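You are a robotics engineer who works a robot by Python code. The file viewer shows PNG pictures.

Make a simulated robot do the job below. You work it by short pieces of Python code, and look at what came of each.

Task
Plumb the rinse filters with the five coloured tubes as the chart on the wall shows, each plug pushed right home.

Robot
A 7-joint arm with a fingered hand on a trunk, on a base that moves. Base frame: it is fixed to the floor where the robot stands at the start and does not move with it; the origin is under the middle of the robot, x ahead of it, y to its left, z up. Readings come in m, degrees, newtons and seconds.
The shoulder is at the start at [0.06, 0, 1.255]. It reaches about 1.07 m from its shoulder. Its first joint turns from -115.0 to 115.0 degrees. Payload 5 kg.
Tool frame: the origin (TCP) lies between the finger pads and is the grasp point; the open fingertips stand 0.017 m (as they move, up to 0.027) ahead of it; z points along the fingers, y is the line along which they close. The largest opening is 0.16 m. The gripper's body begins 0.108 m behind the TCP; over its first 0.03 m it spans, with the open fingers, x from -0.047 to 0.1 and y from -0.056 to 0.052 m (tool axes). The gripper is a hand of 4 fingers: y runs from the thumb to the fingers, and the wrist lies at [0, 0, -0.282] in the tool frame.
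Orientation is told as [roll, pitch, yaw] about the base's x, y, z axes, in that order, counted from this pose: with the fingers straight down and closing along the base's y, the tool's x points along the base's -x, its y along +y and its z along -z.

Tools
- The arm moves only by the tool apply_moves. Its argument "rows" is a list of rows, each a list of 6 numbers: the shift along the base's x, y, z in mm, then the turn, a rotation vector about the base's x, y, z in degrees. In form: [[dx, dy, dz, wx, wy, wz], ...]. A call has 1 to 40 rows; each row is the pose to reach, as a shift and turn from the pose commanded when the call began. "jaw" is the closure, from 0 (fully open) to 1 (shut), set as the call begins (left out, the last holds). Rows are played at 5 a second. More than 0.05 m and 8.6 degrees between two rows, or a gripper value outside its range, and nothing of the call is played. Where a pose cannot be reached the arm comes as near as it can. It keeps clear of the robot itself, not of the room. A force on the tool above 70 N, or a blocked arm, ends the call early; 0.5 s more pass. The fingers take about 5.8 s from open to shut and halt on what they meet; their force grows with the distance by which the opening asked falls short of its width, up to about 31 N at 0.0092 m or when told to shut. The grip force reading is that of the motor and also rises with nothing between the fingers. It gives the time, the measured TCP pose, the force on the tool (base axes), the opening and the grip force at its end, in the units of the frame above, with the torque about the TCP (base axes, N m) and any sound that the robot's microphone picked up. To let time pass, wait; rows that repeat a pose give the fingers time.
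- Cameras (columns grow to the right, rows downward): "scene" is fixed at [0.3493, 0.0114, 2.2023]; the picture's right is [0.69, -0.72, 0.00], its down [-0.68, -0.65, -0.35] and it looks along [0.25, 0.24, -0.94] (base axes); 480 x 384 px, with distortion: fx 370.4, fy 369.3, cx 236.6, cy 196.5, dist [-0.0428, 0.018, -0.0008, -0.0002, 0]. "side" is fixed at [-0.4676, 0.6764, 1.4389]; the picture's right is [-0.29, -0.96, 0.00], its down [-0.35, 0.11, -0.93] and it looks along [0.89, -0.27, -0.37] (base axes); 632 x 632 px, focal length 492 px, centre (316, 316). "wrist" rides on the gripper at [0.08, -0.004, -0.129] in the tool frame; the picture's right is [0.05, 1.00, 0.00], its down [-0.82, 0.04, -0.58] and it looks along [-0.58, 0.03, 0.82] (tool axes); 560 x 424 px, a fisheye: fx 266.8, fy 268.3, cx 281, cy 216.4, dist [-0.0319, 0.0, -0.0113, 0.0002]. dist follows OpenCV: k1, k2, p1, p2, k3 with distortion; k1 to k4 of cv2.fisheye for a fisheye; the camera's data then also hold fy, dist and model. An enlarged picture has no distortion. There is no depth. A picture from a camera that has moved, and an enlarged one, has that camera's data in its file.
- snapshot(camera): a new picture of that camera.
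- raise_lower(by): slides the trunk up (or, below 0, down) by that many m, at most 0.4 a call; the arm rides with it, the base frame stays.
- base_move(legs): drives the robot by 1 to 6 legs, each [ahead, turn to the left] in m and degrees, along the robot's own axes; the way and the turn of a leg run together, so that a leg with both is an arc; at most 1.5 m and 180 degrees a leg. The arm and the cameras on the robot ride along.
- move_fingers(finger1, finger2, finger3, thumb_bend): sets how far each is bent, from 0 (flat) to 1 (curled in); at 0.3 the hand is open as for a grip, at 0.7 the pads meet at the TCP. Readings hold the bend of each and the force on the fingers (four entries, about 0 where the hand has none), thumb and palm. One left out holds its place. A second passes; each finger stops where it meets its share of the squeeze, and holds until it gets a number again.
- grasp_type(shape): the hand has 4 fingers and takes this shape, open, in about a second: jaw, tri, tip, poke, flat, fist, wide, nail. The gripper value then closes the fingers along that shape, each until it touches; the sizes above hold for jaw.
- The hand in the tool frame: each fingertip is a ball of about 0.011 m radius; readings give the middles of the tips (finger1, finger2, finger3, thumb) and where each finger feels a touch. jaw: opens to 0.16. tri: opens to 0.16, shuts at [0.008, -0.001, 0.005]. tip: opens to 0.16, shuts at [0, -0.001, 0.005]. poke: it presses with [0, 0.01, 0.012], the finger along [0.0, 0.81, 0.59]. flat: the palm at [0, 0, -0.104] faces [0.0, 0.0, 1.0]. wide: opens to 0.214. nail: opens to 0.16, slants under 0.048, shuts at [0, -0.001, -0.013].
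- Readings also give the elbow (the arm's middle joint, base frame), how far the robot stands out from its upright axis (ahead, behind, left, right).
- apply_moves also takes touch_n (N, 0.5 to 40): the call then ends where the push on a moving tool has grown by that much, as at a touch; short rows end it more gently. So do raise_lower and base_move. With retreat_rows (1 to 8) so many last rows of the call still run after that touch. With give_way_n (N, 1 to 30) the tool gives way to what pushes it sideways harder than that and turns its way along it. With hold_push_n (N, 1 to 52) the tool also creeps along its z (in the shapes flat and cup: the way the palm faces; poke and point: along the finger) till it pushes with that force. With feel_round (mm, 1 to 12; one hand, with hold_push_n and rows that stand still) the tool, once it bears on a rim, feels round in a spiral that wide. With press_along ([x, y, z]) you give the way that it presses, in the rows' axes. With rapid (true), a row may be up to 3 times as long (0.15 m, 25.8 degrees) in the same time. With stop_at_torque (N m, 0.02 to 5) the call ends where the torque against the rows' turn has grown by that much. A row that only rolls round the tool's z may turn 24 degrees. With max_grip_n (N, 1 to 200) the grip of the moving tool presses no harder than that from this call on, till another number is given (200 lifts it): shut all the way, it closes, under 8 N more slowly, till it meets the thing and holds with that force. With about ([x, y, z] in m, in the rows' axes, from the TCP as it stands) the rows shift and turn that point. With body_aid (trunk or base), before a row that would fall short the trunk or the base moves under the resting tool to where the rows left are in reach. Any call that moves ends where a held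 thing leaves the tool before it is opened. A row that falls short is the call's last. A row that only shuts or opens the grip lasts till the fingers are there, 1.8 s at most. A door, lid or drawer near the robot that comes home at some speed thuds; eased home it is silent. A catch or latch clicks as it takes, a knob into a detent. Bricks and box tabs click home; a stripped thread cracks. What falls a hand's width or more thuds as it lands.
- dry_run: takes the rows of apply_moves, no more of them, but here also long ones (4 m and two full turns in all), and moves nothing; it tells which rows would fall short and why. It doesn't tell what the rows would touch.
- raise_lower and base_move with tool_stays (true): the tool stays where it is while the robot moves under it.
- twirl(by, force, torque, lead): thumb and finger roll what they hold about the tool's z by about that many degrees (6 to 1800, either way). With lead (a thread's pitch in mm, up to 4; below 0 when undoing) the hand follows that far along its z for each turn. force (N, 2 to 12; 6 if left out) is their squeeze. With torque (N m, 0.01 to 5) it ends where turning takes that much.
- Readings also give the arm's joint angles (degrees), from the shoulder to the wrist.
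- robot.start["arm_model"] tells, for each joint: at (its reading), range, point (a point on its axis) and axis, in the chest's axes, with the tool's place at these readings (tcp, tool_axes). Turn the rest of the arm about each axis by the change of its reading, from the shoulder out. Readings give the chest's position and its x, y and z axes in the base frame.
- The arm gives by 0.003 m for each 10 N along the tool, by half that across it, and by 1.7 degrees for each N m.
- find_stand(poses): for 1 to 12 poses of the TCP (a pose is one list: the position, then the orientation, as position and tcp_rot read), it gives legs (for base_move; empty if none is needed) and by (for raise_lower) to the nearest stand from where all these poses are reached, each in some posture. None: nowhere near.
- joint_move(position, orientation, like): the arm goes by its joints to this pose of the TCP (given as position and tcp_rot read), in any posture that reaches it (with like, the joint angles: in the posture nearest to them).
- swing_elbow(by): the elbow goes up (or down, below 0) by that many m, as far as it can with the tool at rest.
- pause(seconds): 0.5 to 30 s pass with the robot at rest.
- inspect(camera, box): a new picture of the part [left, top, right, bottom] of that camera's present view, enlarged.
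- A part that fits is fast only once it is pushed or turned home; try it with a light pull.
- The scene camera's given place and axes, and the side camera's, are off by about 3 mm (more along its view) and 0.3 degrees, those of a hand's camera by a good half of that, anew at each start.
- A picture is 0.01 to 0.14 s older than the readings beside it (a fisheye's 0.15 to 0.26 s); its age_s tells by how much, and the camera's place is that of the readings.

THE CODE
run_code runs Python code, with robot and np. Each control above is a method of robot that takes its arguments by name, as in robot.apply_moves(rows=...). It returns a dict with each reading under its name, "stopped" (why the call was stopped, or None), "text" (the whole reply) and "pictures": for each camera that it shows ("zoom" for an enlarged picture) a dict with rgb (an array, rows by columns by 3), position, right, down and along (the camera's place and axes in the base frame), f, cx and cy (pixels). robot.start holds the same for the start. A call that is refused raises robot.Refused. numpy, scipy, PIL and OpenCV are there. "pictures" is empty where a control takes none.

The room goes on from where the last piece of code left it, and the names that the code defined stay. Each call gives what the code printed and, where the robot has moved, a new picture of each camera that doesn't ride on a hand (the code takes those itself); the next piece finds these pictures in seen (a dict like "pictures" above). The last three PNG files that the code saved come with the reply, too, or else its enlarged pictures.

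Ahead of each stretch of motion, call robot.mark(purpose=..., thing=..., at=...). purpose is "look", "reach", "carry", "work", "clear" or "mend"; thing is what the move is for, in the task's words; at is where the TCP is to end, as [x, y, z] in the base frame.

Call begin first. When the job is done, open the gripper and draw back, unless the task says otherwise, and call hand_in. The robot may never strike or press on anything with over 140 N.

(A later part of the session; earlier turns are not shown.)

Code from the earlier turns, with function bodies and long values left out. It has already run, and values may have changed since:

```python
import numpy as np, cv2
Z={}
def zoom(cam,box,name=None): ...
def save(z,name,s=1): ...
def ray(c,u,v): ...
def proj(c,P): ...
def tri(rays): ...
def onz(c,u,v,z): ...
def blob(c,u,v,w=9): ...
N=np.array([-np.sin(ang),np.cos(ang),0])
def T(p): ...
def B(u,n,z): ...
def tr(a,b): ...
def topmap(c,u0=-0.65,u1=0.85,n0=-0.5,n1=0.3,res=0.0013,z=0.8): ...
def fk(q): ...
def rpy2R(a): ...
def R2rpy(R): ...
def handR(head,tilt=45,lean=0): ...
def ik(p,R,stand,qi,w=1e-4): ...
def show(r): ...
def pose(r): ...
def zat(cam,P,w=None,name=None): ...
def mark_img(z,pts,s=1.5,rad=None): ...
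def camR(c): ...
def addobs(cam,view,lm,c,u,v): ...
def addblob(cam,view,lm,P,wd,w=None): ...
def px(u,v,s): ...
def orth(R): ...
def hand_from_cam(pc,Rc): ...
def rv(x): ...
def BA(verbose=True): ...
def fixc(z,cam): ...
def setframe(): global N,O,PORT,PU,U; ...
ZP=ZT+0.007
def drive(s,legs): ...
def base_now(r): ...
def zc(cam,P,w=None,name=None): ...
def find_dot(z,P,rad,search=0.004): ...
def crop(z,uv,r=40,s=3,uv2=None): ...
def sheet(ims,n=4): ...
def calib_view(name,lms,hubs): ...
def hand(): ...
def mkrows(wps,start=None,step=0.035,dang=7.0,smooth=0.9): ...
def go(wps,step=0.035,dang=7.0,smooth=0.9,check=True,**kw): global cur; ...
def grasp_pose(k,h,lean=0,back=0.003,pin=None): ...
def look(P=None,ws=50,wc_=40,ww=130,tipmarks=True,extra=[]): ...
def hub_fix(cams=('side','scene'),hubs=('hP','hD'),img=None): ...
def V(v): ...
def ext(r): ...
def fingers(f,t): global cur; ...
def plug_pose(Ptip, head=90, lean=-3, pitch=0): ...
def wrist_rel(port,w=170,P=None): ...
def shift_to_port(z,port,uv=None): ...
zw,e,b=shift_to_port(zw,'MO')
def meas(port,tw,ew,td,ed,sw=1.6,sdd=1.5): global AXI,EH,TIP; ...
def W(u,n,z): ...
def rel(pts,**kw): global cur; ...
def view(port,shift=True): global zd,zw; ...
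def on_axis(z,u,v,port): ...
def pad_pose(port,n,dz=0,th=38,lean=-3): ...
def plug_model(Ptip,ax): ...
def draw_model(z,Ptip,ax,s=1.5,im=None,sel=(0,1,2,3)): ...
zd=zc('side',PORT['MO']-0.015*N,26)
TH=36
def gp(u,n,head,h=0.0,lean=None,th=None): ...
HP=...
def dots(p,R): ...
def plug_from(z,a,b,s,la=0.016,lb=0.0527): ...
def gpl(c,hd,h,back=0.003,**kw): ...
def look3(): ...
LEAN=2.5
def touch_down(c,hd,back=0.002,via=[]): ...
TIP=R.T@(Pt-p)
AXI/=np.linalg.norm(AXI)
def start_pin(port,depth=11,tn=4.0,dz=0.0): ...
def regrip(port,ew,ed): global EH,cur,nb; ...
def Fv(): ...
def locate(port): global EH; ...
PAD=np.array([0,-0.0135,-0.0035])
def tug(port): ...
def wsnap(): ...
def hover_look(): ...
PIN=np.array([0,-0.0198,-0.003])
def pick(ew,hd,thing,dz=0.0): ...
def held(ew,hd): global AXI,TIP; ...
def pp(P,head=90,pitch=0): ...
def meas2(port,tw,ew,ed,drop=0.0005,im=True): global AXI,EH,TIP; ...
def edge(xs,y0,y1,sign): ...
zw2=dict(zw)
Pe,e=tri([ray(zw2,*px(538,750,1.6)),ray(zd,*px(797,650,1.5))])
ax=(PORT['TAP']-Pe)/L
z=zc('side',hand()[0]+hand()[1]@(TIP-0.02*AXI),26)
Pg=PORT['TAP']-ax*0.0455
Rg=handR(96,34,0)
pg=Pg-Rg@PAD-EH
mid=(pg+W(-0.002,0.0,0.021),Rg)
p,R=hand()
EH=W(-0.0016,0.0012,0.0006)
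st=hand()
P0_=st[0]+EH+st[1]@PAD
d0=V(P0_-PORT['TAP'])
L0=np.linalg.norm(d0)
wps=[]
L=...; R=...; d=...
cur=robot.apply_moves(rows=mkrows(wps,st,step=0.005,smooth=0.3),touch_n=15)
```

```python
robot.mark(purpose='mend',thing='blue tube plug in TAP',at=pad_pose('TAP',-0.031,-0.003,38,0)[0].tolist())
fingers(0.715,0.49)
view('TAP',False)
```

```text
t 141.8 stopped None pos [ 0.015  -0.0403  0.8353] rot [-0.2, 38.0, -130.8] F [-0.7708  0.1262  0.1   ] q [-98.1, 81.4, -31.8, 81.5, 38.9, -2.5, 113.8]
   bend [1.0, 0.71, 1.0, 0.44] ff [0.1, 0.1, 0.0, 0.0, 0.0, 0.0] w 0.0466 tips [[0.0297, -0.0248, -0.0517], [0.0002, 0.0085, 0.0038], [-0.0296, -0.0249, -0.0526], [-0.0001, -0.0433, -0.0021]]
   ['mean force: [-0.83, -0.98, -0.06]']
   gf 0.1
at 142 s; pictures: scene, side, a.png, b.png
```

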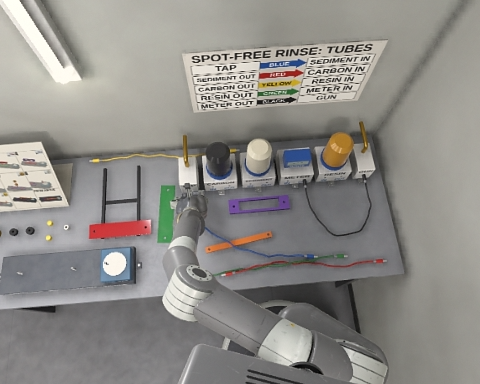

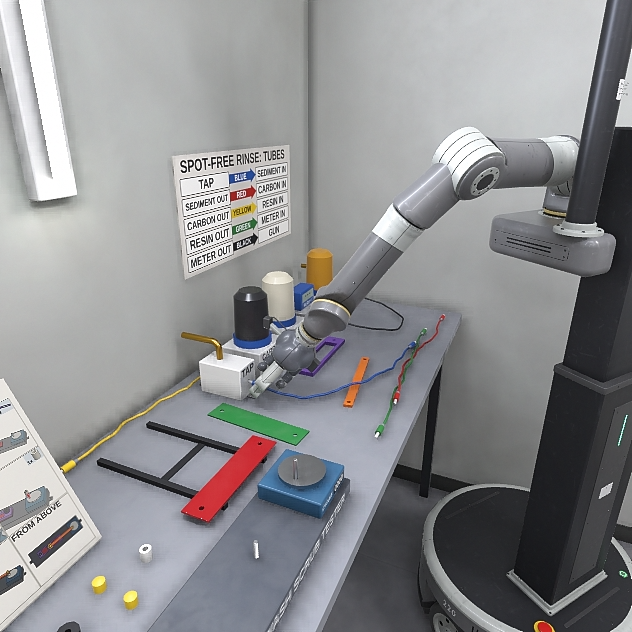

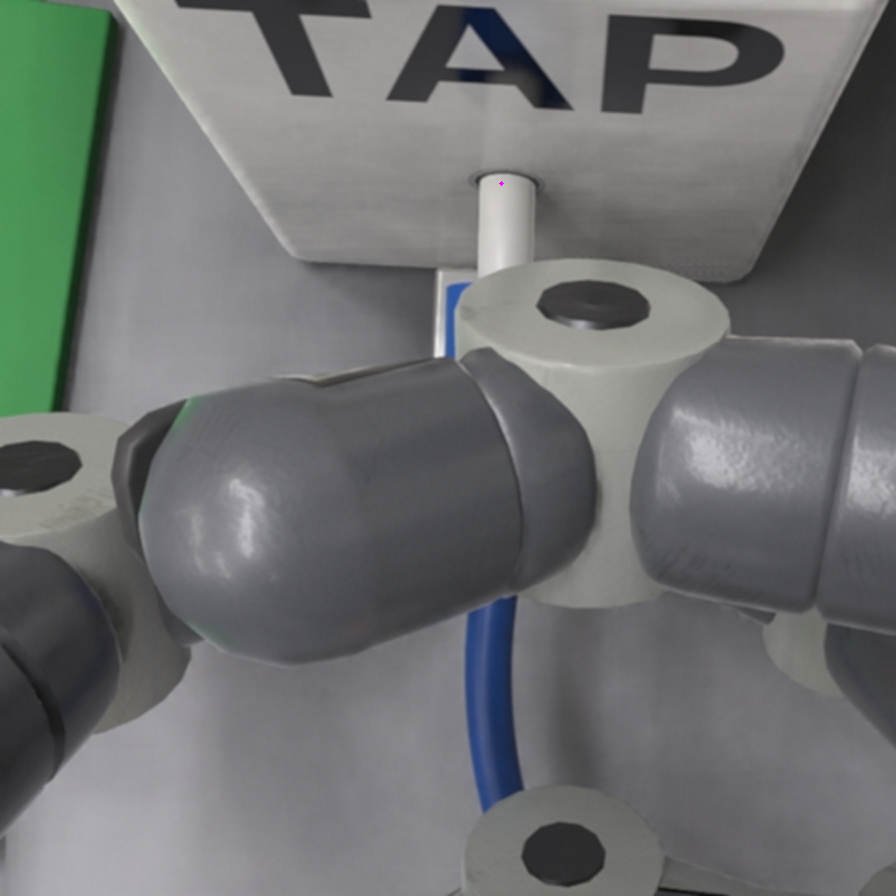

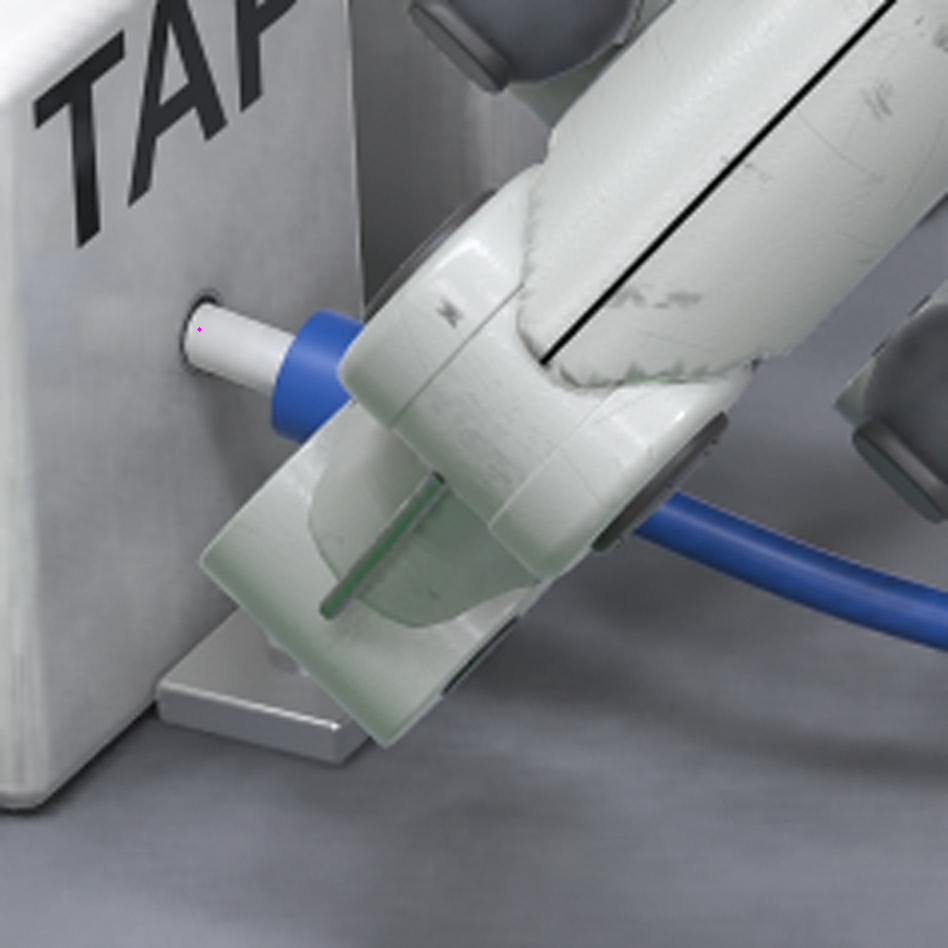

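```python
zw,EH,_=shift_to_port(zw,'TAP',px(507.5,182,1.6));print(V(EH)*1e3)
def side_plane_hit(a,b,wpt):
    o,d1=ray(zd,*px(*a,1.5));_,d2=ray(zd,*px(*b,1.5));nn=np.cross(d1,d2);ow,dw=ray(zw,*px(*wpt,1.6));return ow+dw*((o-ow)@nn)/(dw@nn)
Pq=side_plane_hit((200,331),(655,510),(492,600));ax=PORT['TAP']-Pq;ax/=np.linalg.norm(ax);print(V(Pq-PORT['TAP'])*1e3,V(ax))
o,d=ray(zd,*px(307,374,1.5));t=np.linalg.lstsq(np.stack([ax,-d],1),o-PORT['TAP'],rcond=None)[0][0];depth=0.016+t;print('depth',depth)
save(draw_model(zd,PORT['TAP']+depth*ax,ax),'c')
PADB=np.array([0,-0.0145,-0.0035])
def body_grip(port,depth,ax,th=39,opened=True):
    global cur,LG
    LG=0.0375-depth;Pg=PORT[port]-ax*LG;R=handR(90,th,0);st=zw['H']
    cur=robot.apply_moves(rows=mkrows([(Pg-R@PADB-EH,R)],st,step=0.009,dang=4));show(cur)
    fingers(0.78,0.58)
    return Pg
Pg=body_grip('TAP',depth,ax)
view('TAP',False)
```

```text
[-0.7147 -0.1964 -0.0326]
[  0.0416 -49.6862  -8.1427] [-0.0008  0.9868  0.1617]
depth 0.0030317920392722002
t 142.7 stopped None pos [ 0.0176 -0.0323  0.8314] rot [-0.4, 39.1, -131.4] F [ 0.2065 -0.0857 -0.5   ] q [-98.2, 82.9, -32.5, 80.4, 40.0, -3.3, 114.5]
   bend [1.0, 0.71, 1.0, 0.43] ff [0.0, 0.0, 0.0, 0.1, 0.0, 0.0] w 0.0466 tips [[0.0297, -0.0248, -0.0517], [0.0002, 0.0085, 0.0038], [-0.0296, -0.0249, -0.0526], [-0.0001, -0.0433, -0.0021]]
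t 143.9 stopped None pos [ 0.0175 -0.0324  0.8314] rot [-0.4, 39.1, -131.4] F [ 0.025  -0.6398 -0.5   ] q [-98.1, 82.9, -32.5, 80.4, 40.0, -3.4, 114.5]
   bend [1.0, 0.75, 1.0, 0.43] ff [0.0, 10.5, 0.0, 0.0, 11.3, 0.0] w 0.0407 tips [[0.0297, -0.0248, -0.0517], [-0.0001, 0.0009, -0.0031], [-0.0296, -0.0249, -0.0526], [0.0001, -0.0296, -0.0058]]
   ['mean force: [-0.29, 0.38, 0.07]', 'touch: [-, [0.0006, -0.0067, -0.0051], -, [0.0014, -0.0199, -0.0059]]']
   gf 10.8
at 144 s; pictures: scene, side, c.png, a.png, b.png
```

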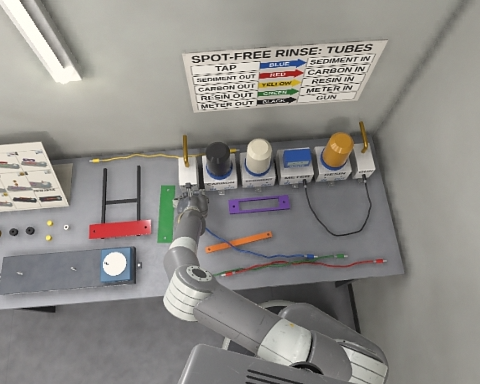

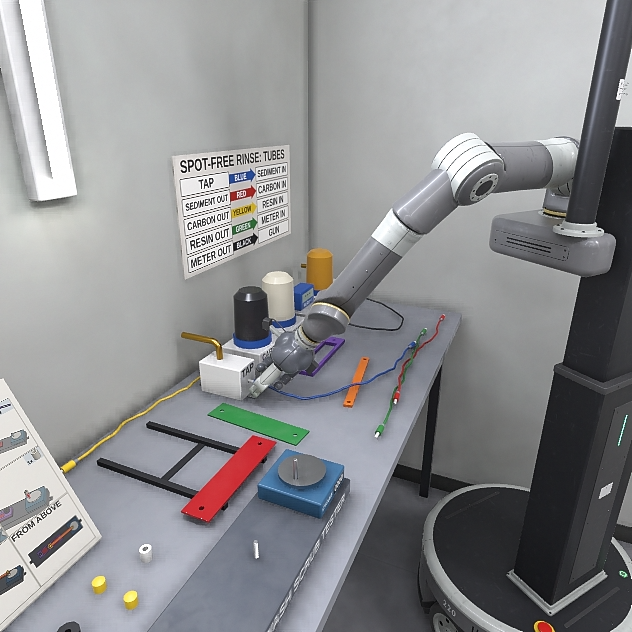

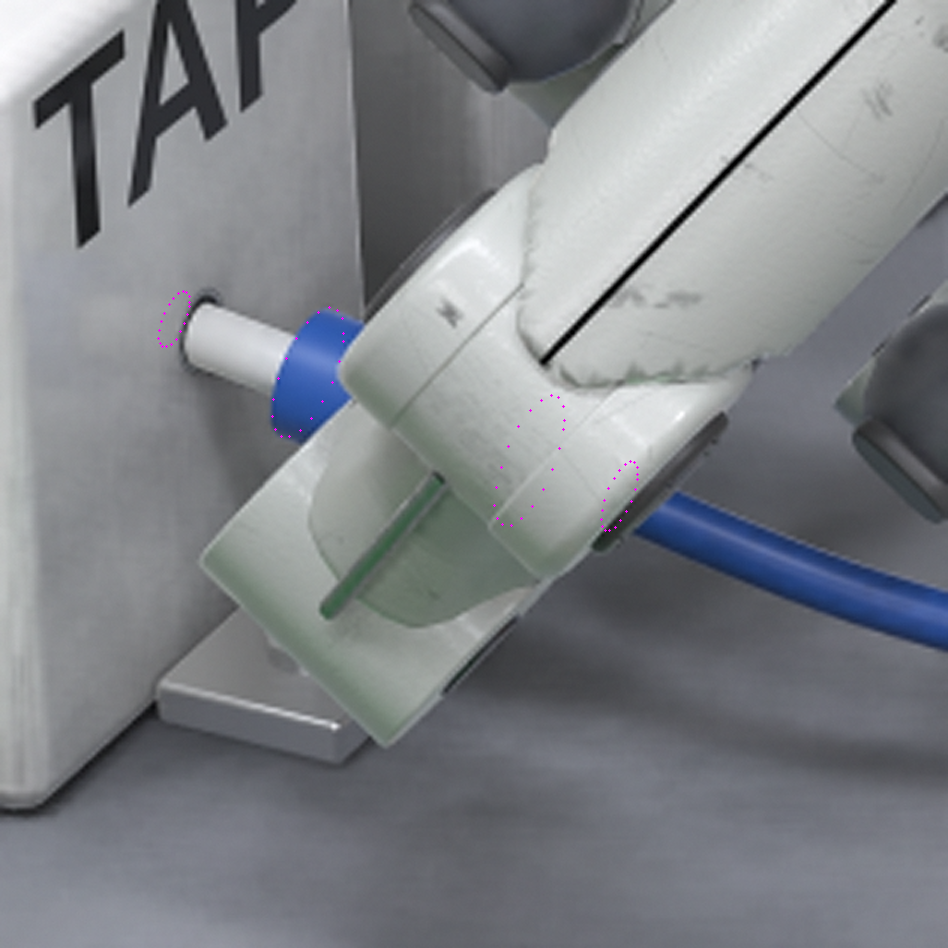

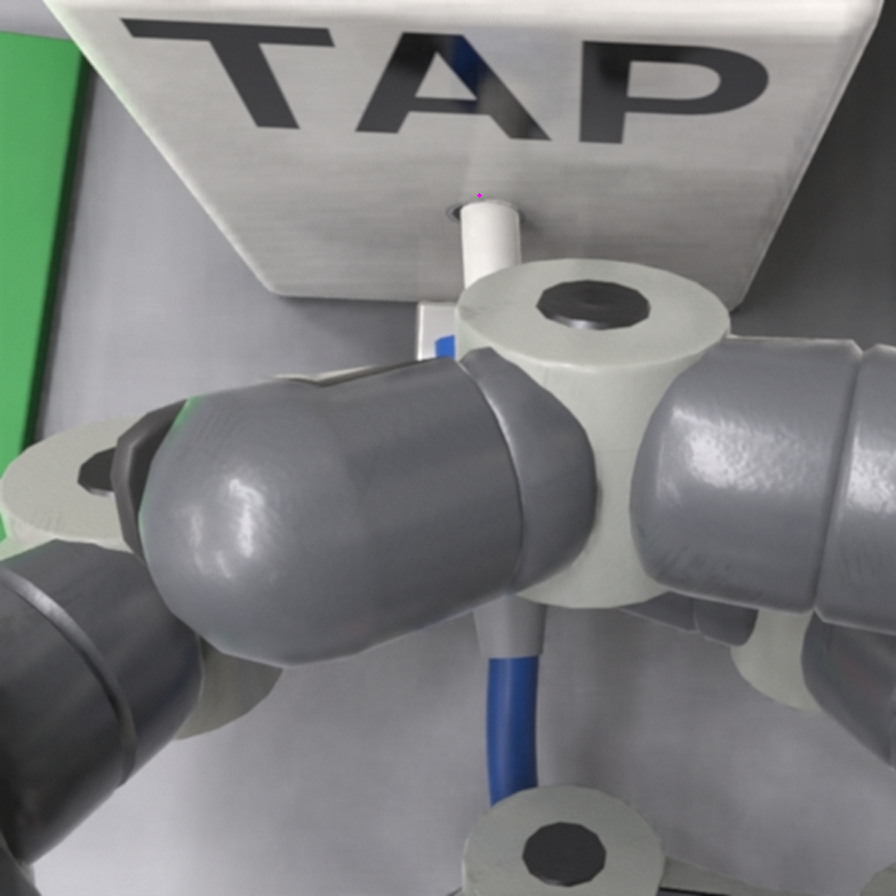

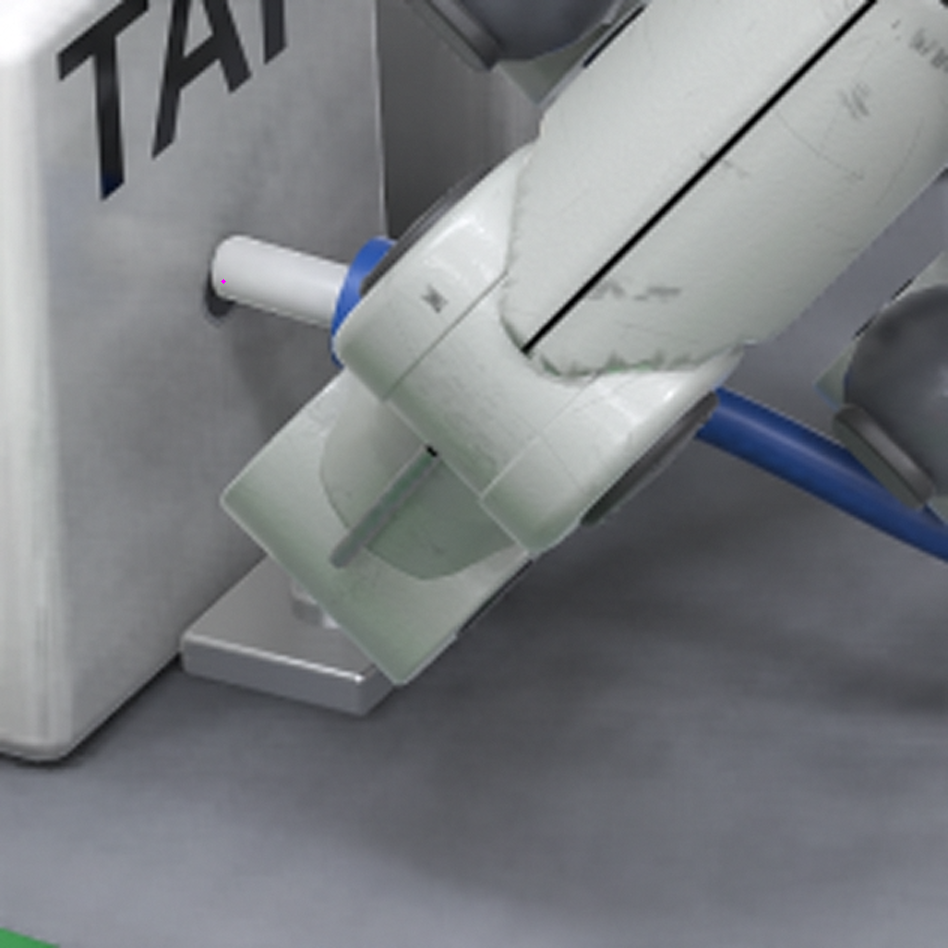

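```python
zw,EH,_=shift_to_port(zw,'TAP',px(483.5,211,1.6));print(V(EH)*1e3)
Pt,e=tri([ray(zw,*px(490,209,1.6)),ray(zd,*px(226,268,1.5))])
Pq=side_plane_hit((226,268),(342,296),(513,657));ax=Pt-Pq;print(np.linalg.norm(ax));ax/=np.linalg.norm(ax)
print(V(Pt-PORT['TAP'])*1e3,e,V(ax))
save(draw_model(zd,Pt,ax),'c')
```

```text
[-0.488   1.5848  0.63  ]
0.05106815488960569
[ 0.7763 -0.042   1.0926] [np.float64(0.00010040996463209491), np.float64(0.00010040996463213977)] [-0.0876  0.994   0.0651]
at 144 s; pictures: c.png
```

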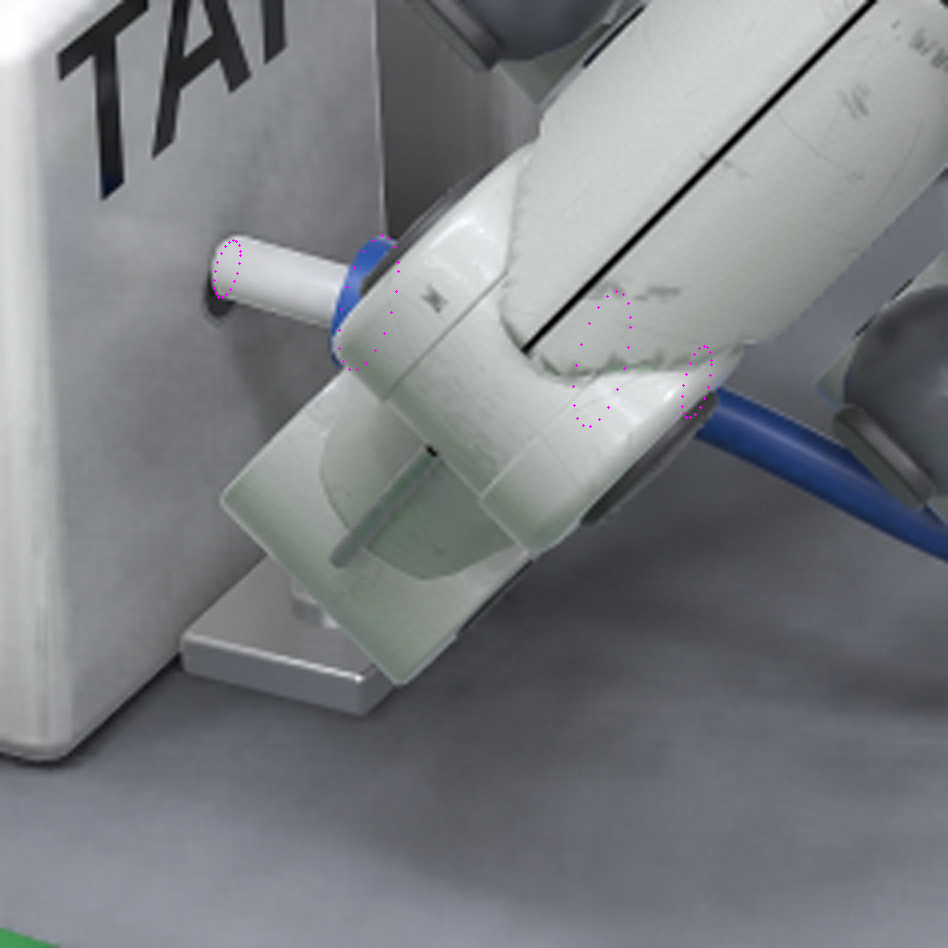

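```python
robot.mark(purpose='work',thing='blue tube plug into TAP',at=(np.array(cur['position'])+W(-0.004,0.017,0.002)).tolist())
rel([(-0.8,0.3,-1.0),(-1.3,3.5,-0.5),(-3.5,7,1.8),(-4.2,12,2.6),(-4.2,17,2.9),(-4.2,22,3.2),(-4.2,26,3.4),(-4.2,28,3.5)],touch_n=30)
view('TAP',False);save(draw_model(zd,PORT['TAP']+0.016*N,N,sel=(1,2,3)),'b')
```

```text
t 145.7 stopped None pos [ 0.0112 -0.0154  0.8303] rot [-0.3, 38.7, -131.1] F [  0.3913 -19.24    -0.7   ] q [-97.0, 84.8, -34.2, 75.6, 39.5, 0.7, 113.2]
   bend [1.0, 0.75, 1.0, 0.59] ff [0.0, 14.7, 0.1, 0.1, 13.6, 0.1] w 0.0395 tips [[0.0297, -0.0248, -0.0517], [-0.0002, 0.0034, -0.0031], [-0.0292, -0.0263, -0.0543], [0.0001, -0.0274, -0.0075]]
   ['touch: [-, [0.0021, -0.0035, -0.0062], -, [0.0008, -0.0172, -0.008]]', 'heard: snap']
at 146 s; pictures: scene, side, a.png, b.png
```

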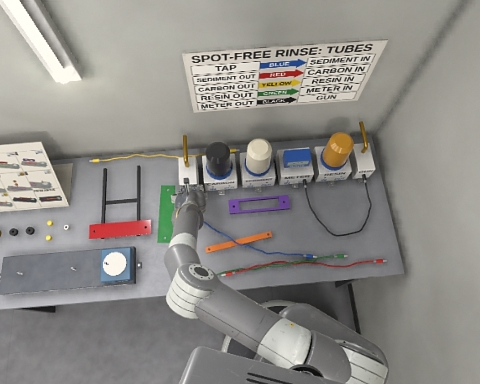

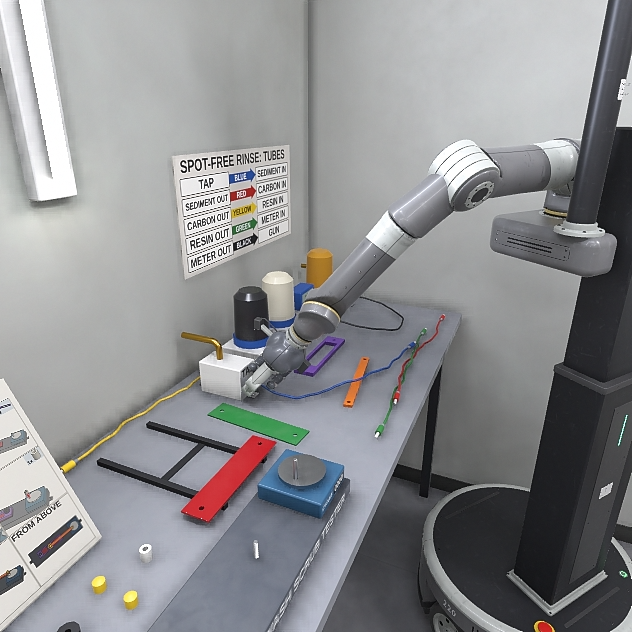

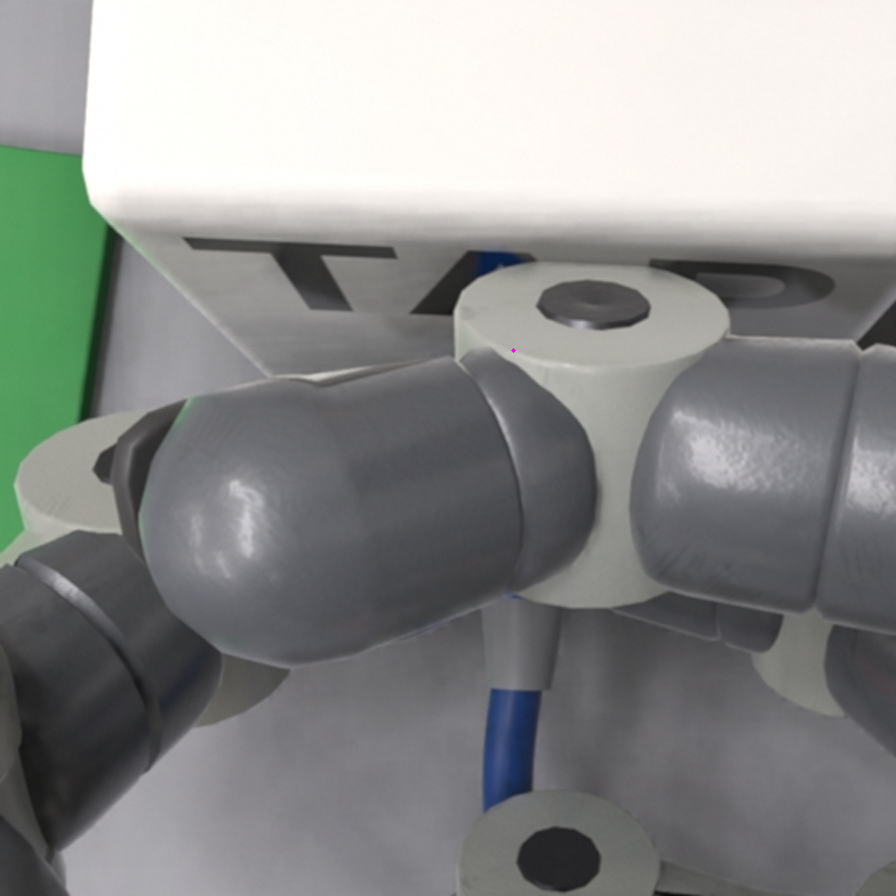

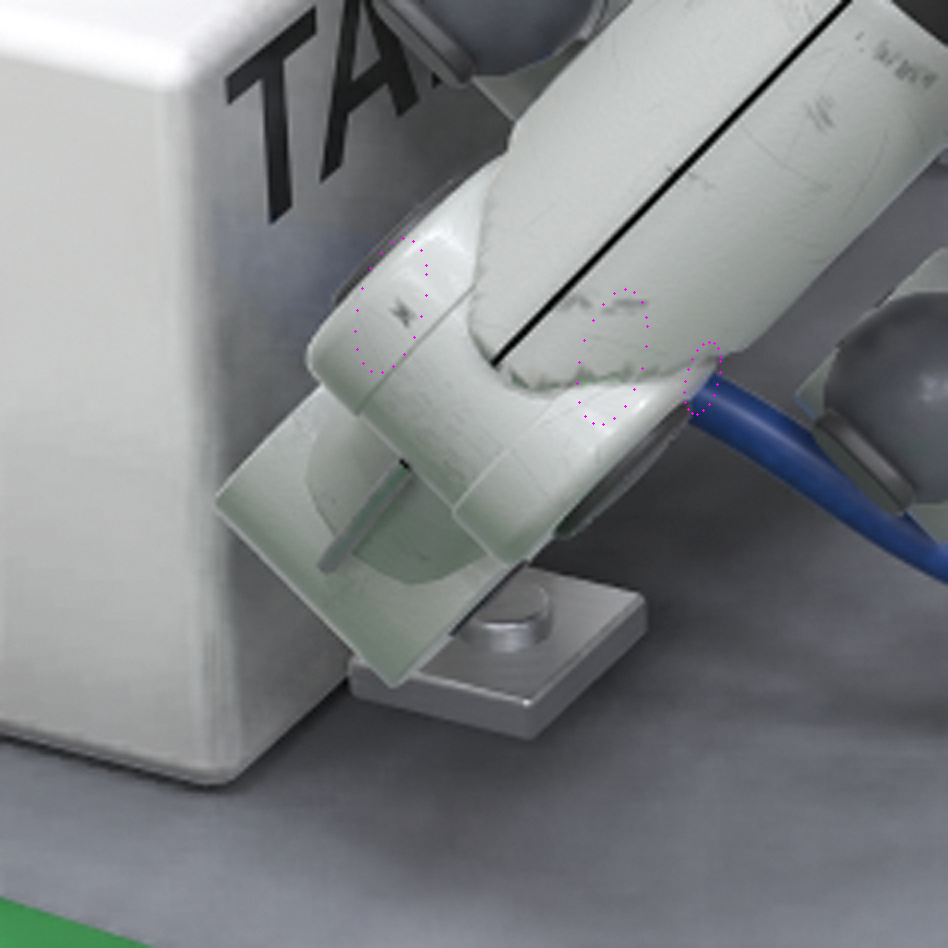

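```python
def tug(port):
    s=-Fv()[1]*0.55+5.5
    rel([(0,-s*0.45,-0.4),(0,-s*0.8,-0.8),(0,-s,-1.0)])
tug('TAP')
robot.mark(purpose='clear',thing='blue tube plug',at=(np.array(cur['position'])+W(0,-0.01,0.04)).tolist())
fingers(0.715,0.48)
save(mark_img(zc('scene',B(0.42,-0.28,ZP),60,'ls'),[],2),'a')
save(mark_img(zc('scene',B(0.3,-0.2,ZP),220),[],2),'b')
```

```text
t 146.6 stopped None pos [ 0.0133 -0.0172  0.8318] rot [-0.5, 39.1, -131.4] F [-2.2036  8.8071 -0.7   ] q [-97.8, 84.2, -34.2, 77.1, 40.2, -0.5, 113.7]
   bend [1.0, 0.75, 1.0, 0.43] ff [0.0, 9.4, 0.0, 0.0, 9.9, 0.1] w 0.0406 tips [[0.0297, -0.0248, -0.0517], [-0.0002, 0.0034, -0.0031], [-0.0292, -0.0263, -0.0543], [-0.0002, -0.0285, -0.006]]
   ['touch: [-, [0.0009, -0.0042, -0.0043], -, [0.0009, -0.018, -0.0075]]']
t 147.9 stopped None pos [ 0.0124 -0.0224  0.8321] rot [-0.5, 39.1, -131.4] F [-0.8916  0.4185  1.6   ] q [-97.9, 83.9, -33.8, 77.8, 40.3, -1.0, 113.7]
   bend [1.0, 0.71, 1.0, 0.46] ff [0.0, 0.0, 0.0, 0.0, 0.1, 0.0] w 0.0453 tips [[0.0297, -0.0248, -0.0517], [0.0007, 0.0089, 0.0052], [-0.0302, -0.0243, -0.0532], [-0.0002, -0.0435, -0.004]]
   ['mean force: [1.3, 1.87, 1.18]']
   gf 0.1
at 148 s; pictures: scene, side, a.png, b.png
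```

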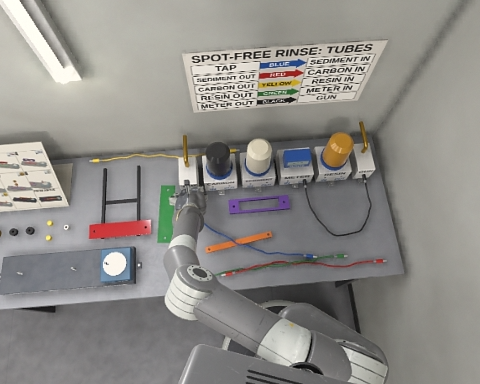

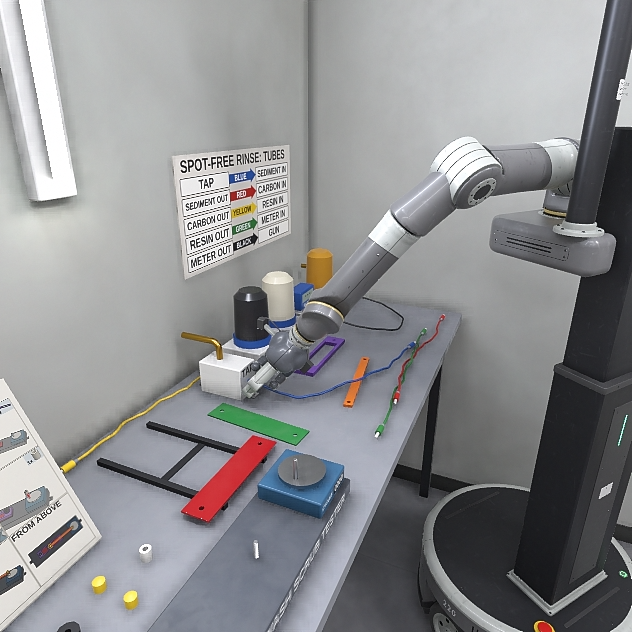

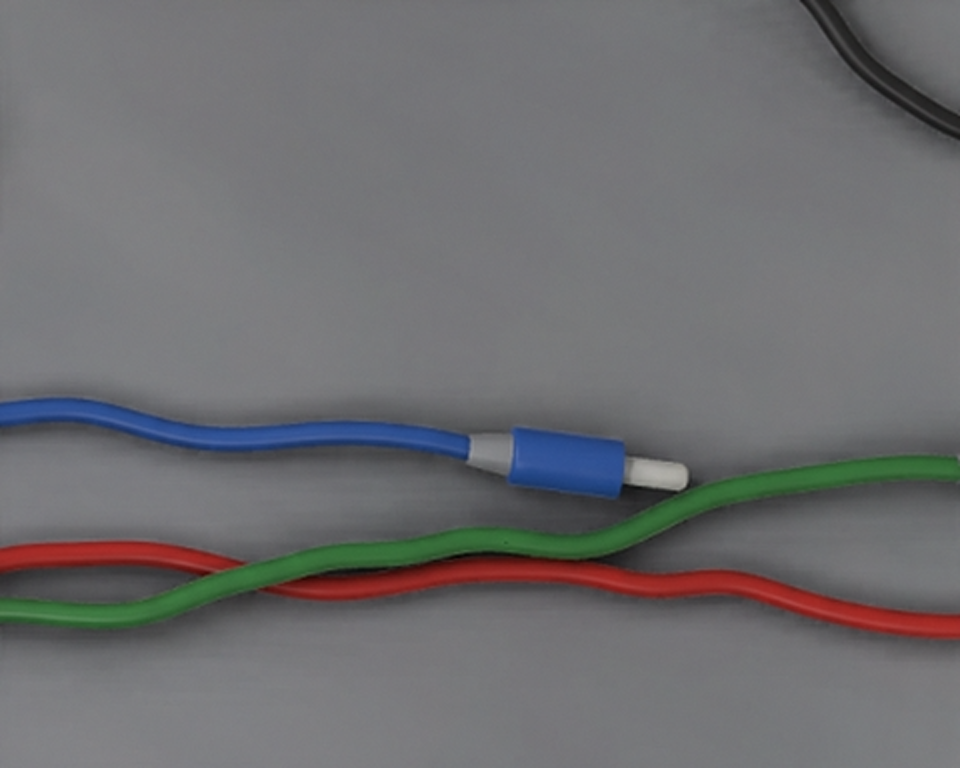

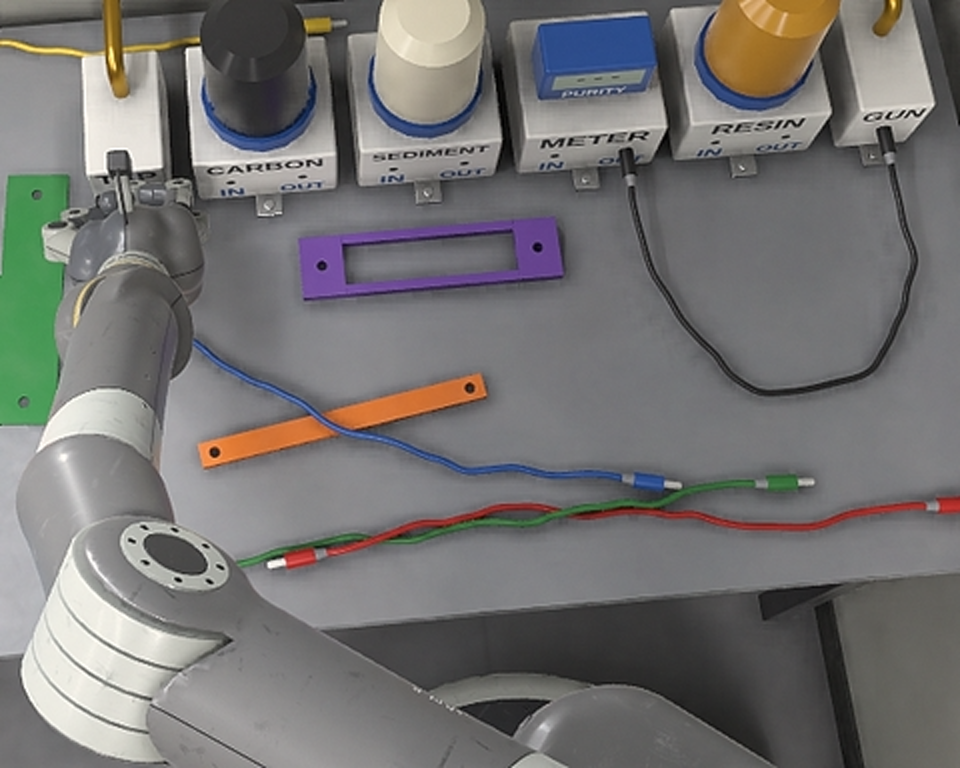

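```python
c,hd=plug_from(Z['ls'],(689,478),(470,449),2,0.0,0.0527)
robot.mark(purpose='reach',thing='second blue tube plug',at=gpl(c,hd,0)[0].tolist())
p,R=hand()
wps=[(p+W(0,-0.010,0.036),R,1.8),gp(0.10,-0.12,85,0.10),gp(0.30,-0.22,45,0.10),gp(0.42,-0.29,-6,0.06),(*gpl(c,hd+3,0.018,0.003),1.6)]
rows=go(wps,step=0.04,dang=7,smooth=0.7,check='only')
if 'every row' in robot.dry_run(rows=rows)['text']:
    cur=robot.apply_moves(rows=rows);show(cur);ext(cur)
    fingers(0.755,0.475);hover_look()
    save(draw_model(zc('side',PORT['TAP']-0.012*N,26),PORT['TAP']+0.016*N,N,sel=(1,2,3)),'c')
```

```text
centre [ 0.4391 -0.3021  0.8065] head -12.728170715972222 len err -0.0002992624240590186
dry: 22 every row is in reach
fingertips at the last pose, as now bent (base frame): [[0.738, 0.014, 0.888], [0.72, -0.013, 0.823], [0.708, 0.053, 0.854], [0.756, 0.024, 0.833]]
t 153.3 stopped None pos [ 0.4335 -0.3199  0.8272] rot [-3.0, 36.1, 127.7] F [-0.247  -0.4785  1.6   ] q [-65.5, 69.1, -11.1, 117.1, 128.0, -28.2, 100.6]
   bend [1.0, 0.71, 1.0, 0.43] ff [0.0, 0.1, 0.0, 0.1, 0.1, 0.0] w 0.0469 tips [[0.0297, -0.0248, -0.0517], [0.0, 0.0081, 0.0053], [-0.0302, -0.0243, -0.0532], [0.0003, -0.0435, -0.0027]]
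t 154.2 stopped None pos [ 0.4336 -0.3201  0.8277] rot [-2.9, 36.1, 127.9] F [ 0.1613  0.272  -0.6   ] q [-65.5, 69.1, -11.2, 117.2, 127.9, -28.0, 100.6]
   bend [1.0, 0.75, 1.0, 0.43] ff [0.1, 0.1, 0.0, 0.1, 0.1, 0.0] w 0.0477 tips [[0.0297, -0.0248, -0.0517], [0.0005, 0.0006, -0.0012], [-0.0302, -0.0243, -0.0532], [-0.0001, -0.0462, -0.0022]]
   ['mean force: [-0.04, -0.19, -0.09]']
   gf 0.1
at 154 s; pictures: scene, side, a.png, b.png, c.png
```

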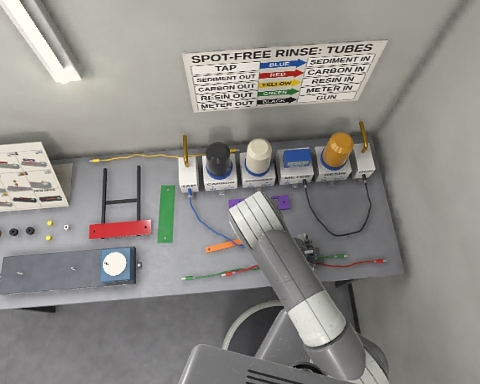

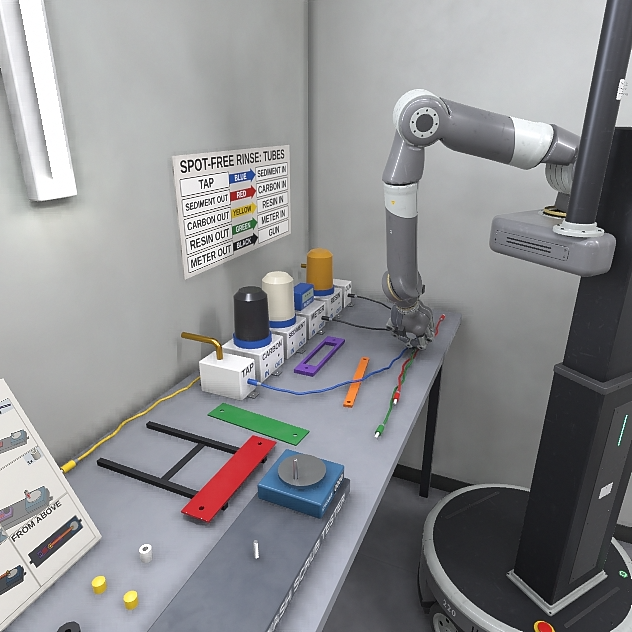

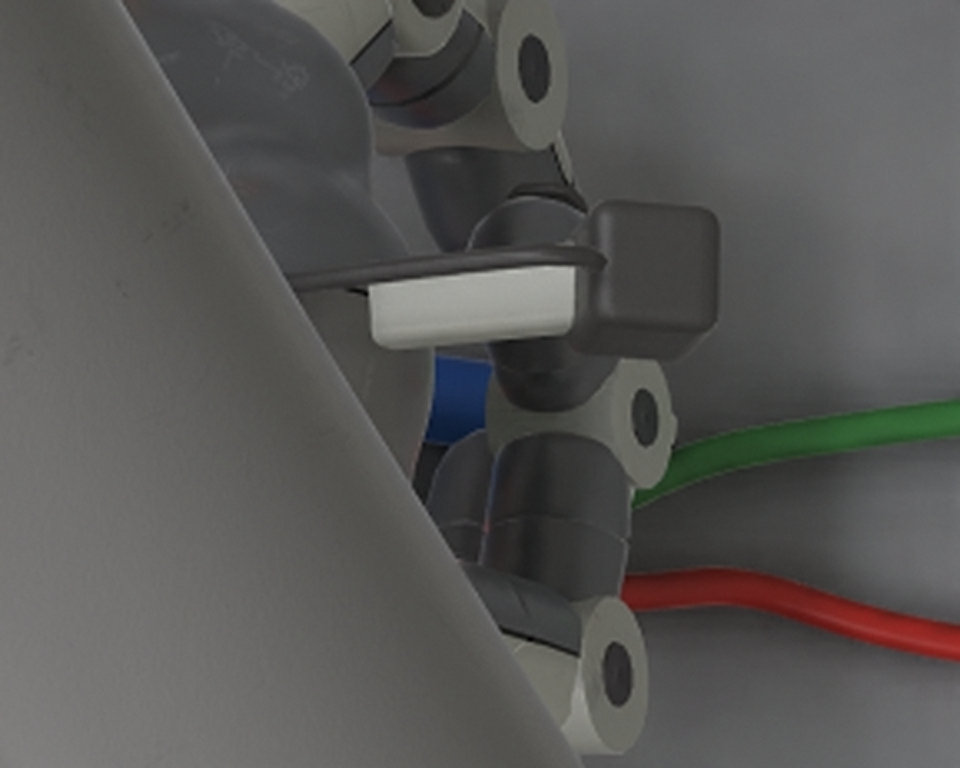

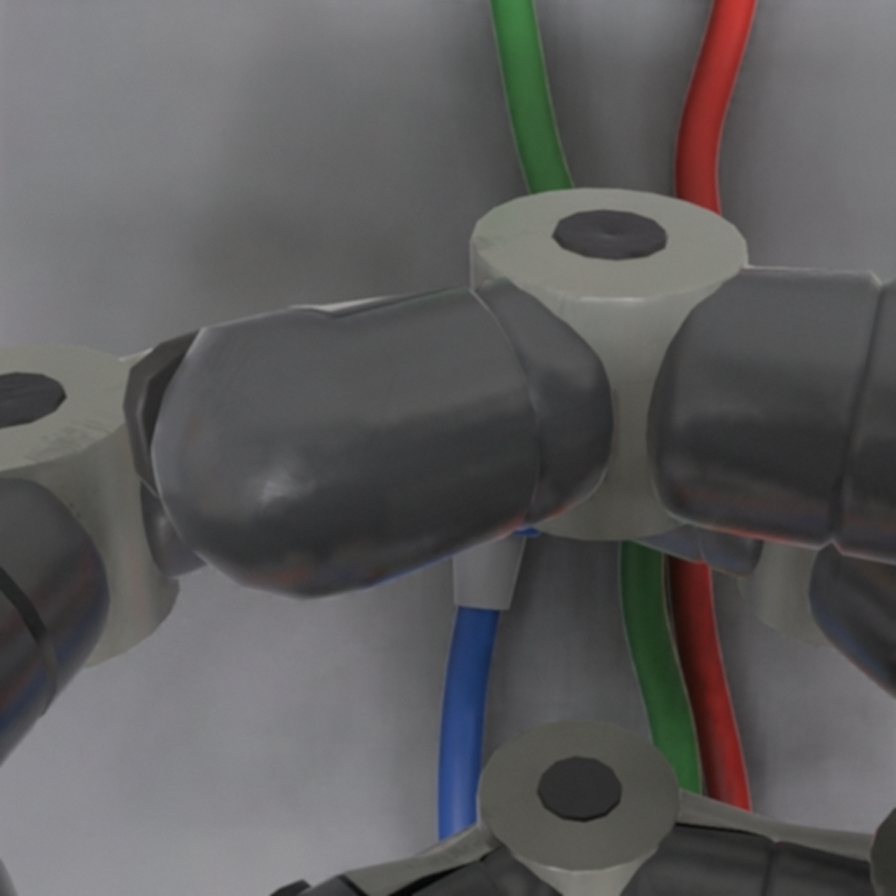

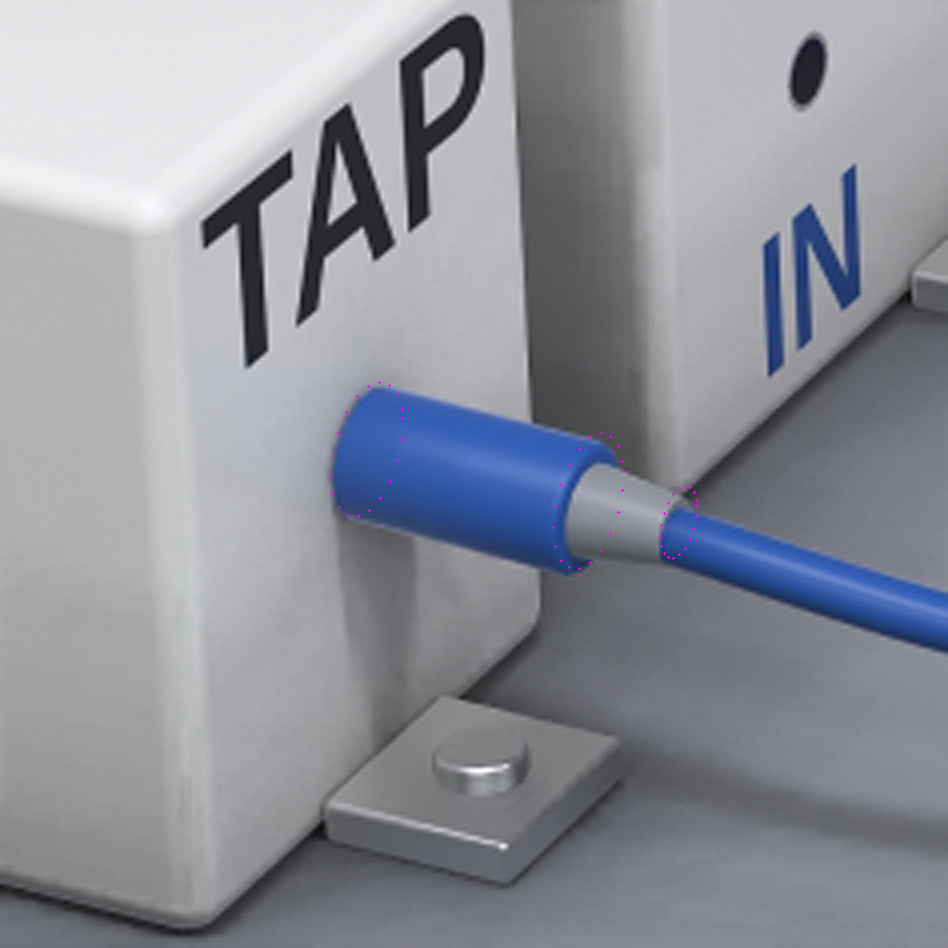

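```python
hover_look()
```

```text
at 154 s; pictures: a.png, b.png
```

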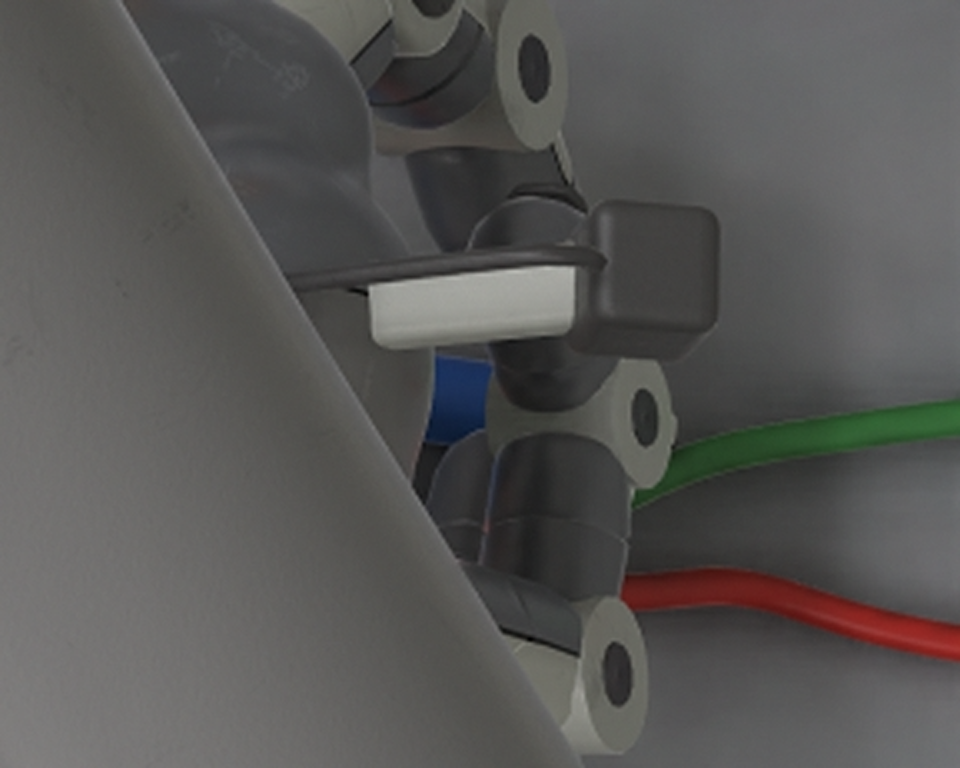

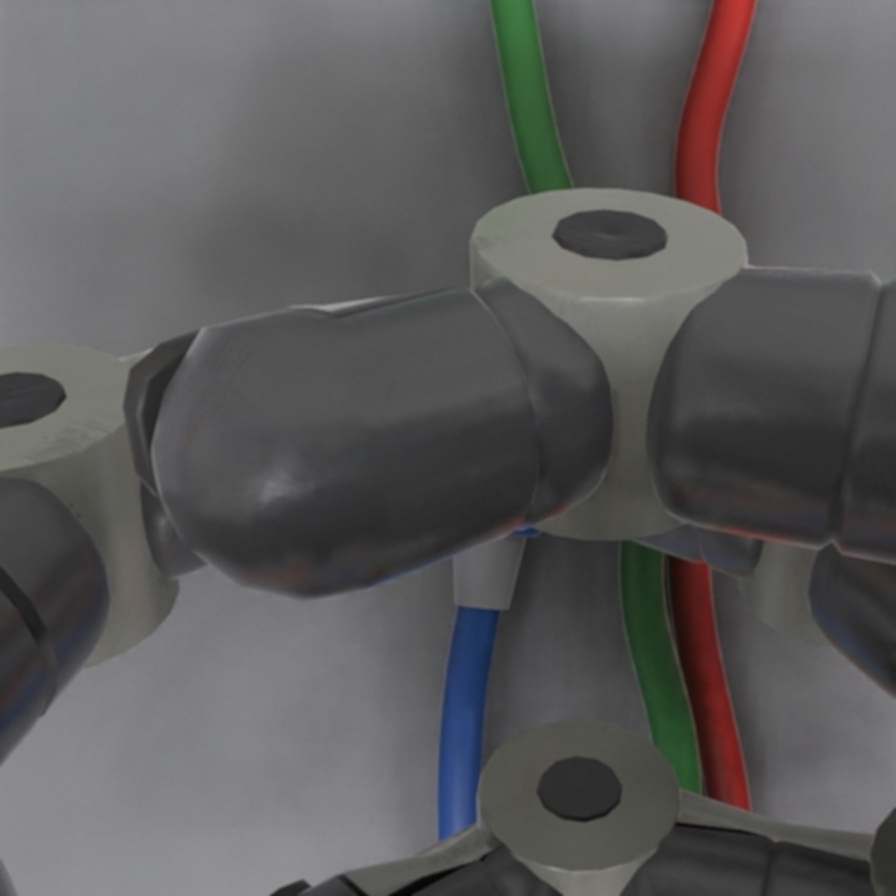

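```python
print(PADB,PAD,PIN,TH,LEAN,EH, HP)
print(cur['text'])
save(robot.snapshot(camera='scene')['pictures']['scene']['rgb'],'a',2.2)
save(robot.snapshot(camera='side')['pictures']['side']['rgb'],'b',1.6)
```

```text
[ 0.     -0.0145 -0.0035] [ 0.     -0.0135 -0.0035] [ 0.     -0.0198 -0.003 ] 36 2.5 [0.0007 0.0015 0.0006] [[ 0.03    0.0366 -0.047 ]
 [ 0.03   -0.004  -0.0365]
 [ 0.03    0.04   -0.1   ]
 [-0.03    0.0366 -0.047 ]
 [ 0.      0.045  -0.048 ]
 [ 0.035   0.04   -0.12  ]
 [ 0.088   0.     -0.13  ]
 [ 0.     -0.072  -0.058 ]
 [ 0.     -0.066  -0.016 ]]
clock: 154.2
position: [0.7244, -0.0029, 0.8277]
tcp_rot: [-2.9, 36.1, 127.9]
wrist_force: [0.3, 0.1, -0.6]
mean force: [-0.04, -0.19, -0.09]
torque: [-0.01, -0.03, 0.01]
width: 0.0477
gripper_force: 0.1
shape: fingers
bend: [1.0, 0.75, 1.0, 0.43]
finger forces: [0.1, 0.1, 0.0, 0.1, 0.1, 0.0]
fingertips: [[0.0297, -0.0248, -0.0517], [0.0005, 0.0006, -0.0012], [-0.0302, -0.0243, -0.0532], [-0.0001, -0.0462, -0.0022]]
joint angles: [-65.5, 69.1, -11.2, 117.2, 127.9, -28.0, 100.6]
elbow: [0.5443, 0.1383, 1.4442]
trunk travel left (down, up): [-0.949, 0.041]
robot x, y, heading: [0.4005, -0.2376, 12.3]
stands out: [0.442, 0.302, 0.417, 0.345]
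chest position: [0.3966, -0.2376, 1.3398]
chest axes: [[0.977, 0.2134, 0.0], [-0.2134, 0.977, -0.0002], [0.0, 0.0002, 1.0]]
at 154 s; pictures: a.png, b.png
```

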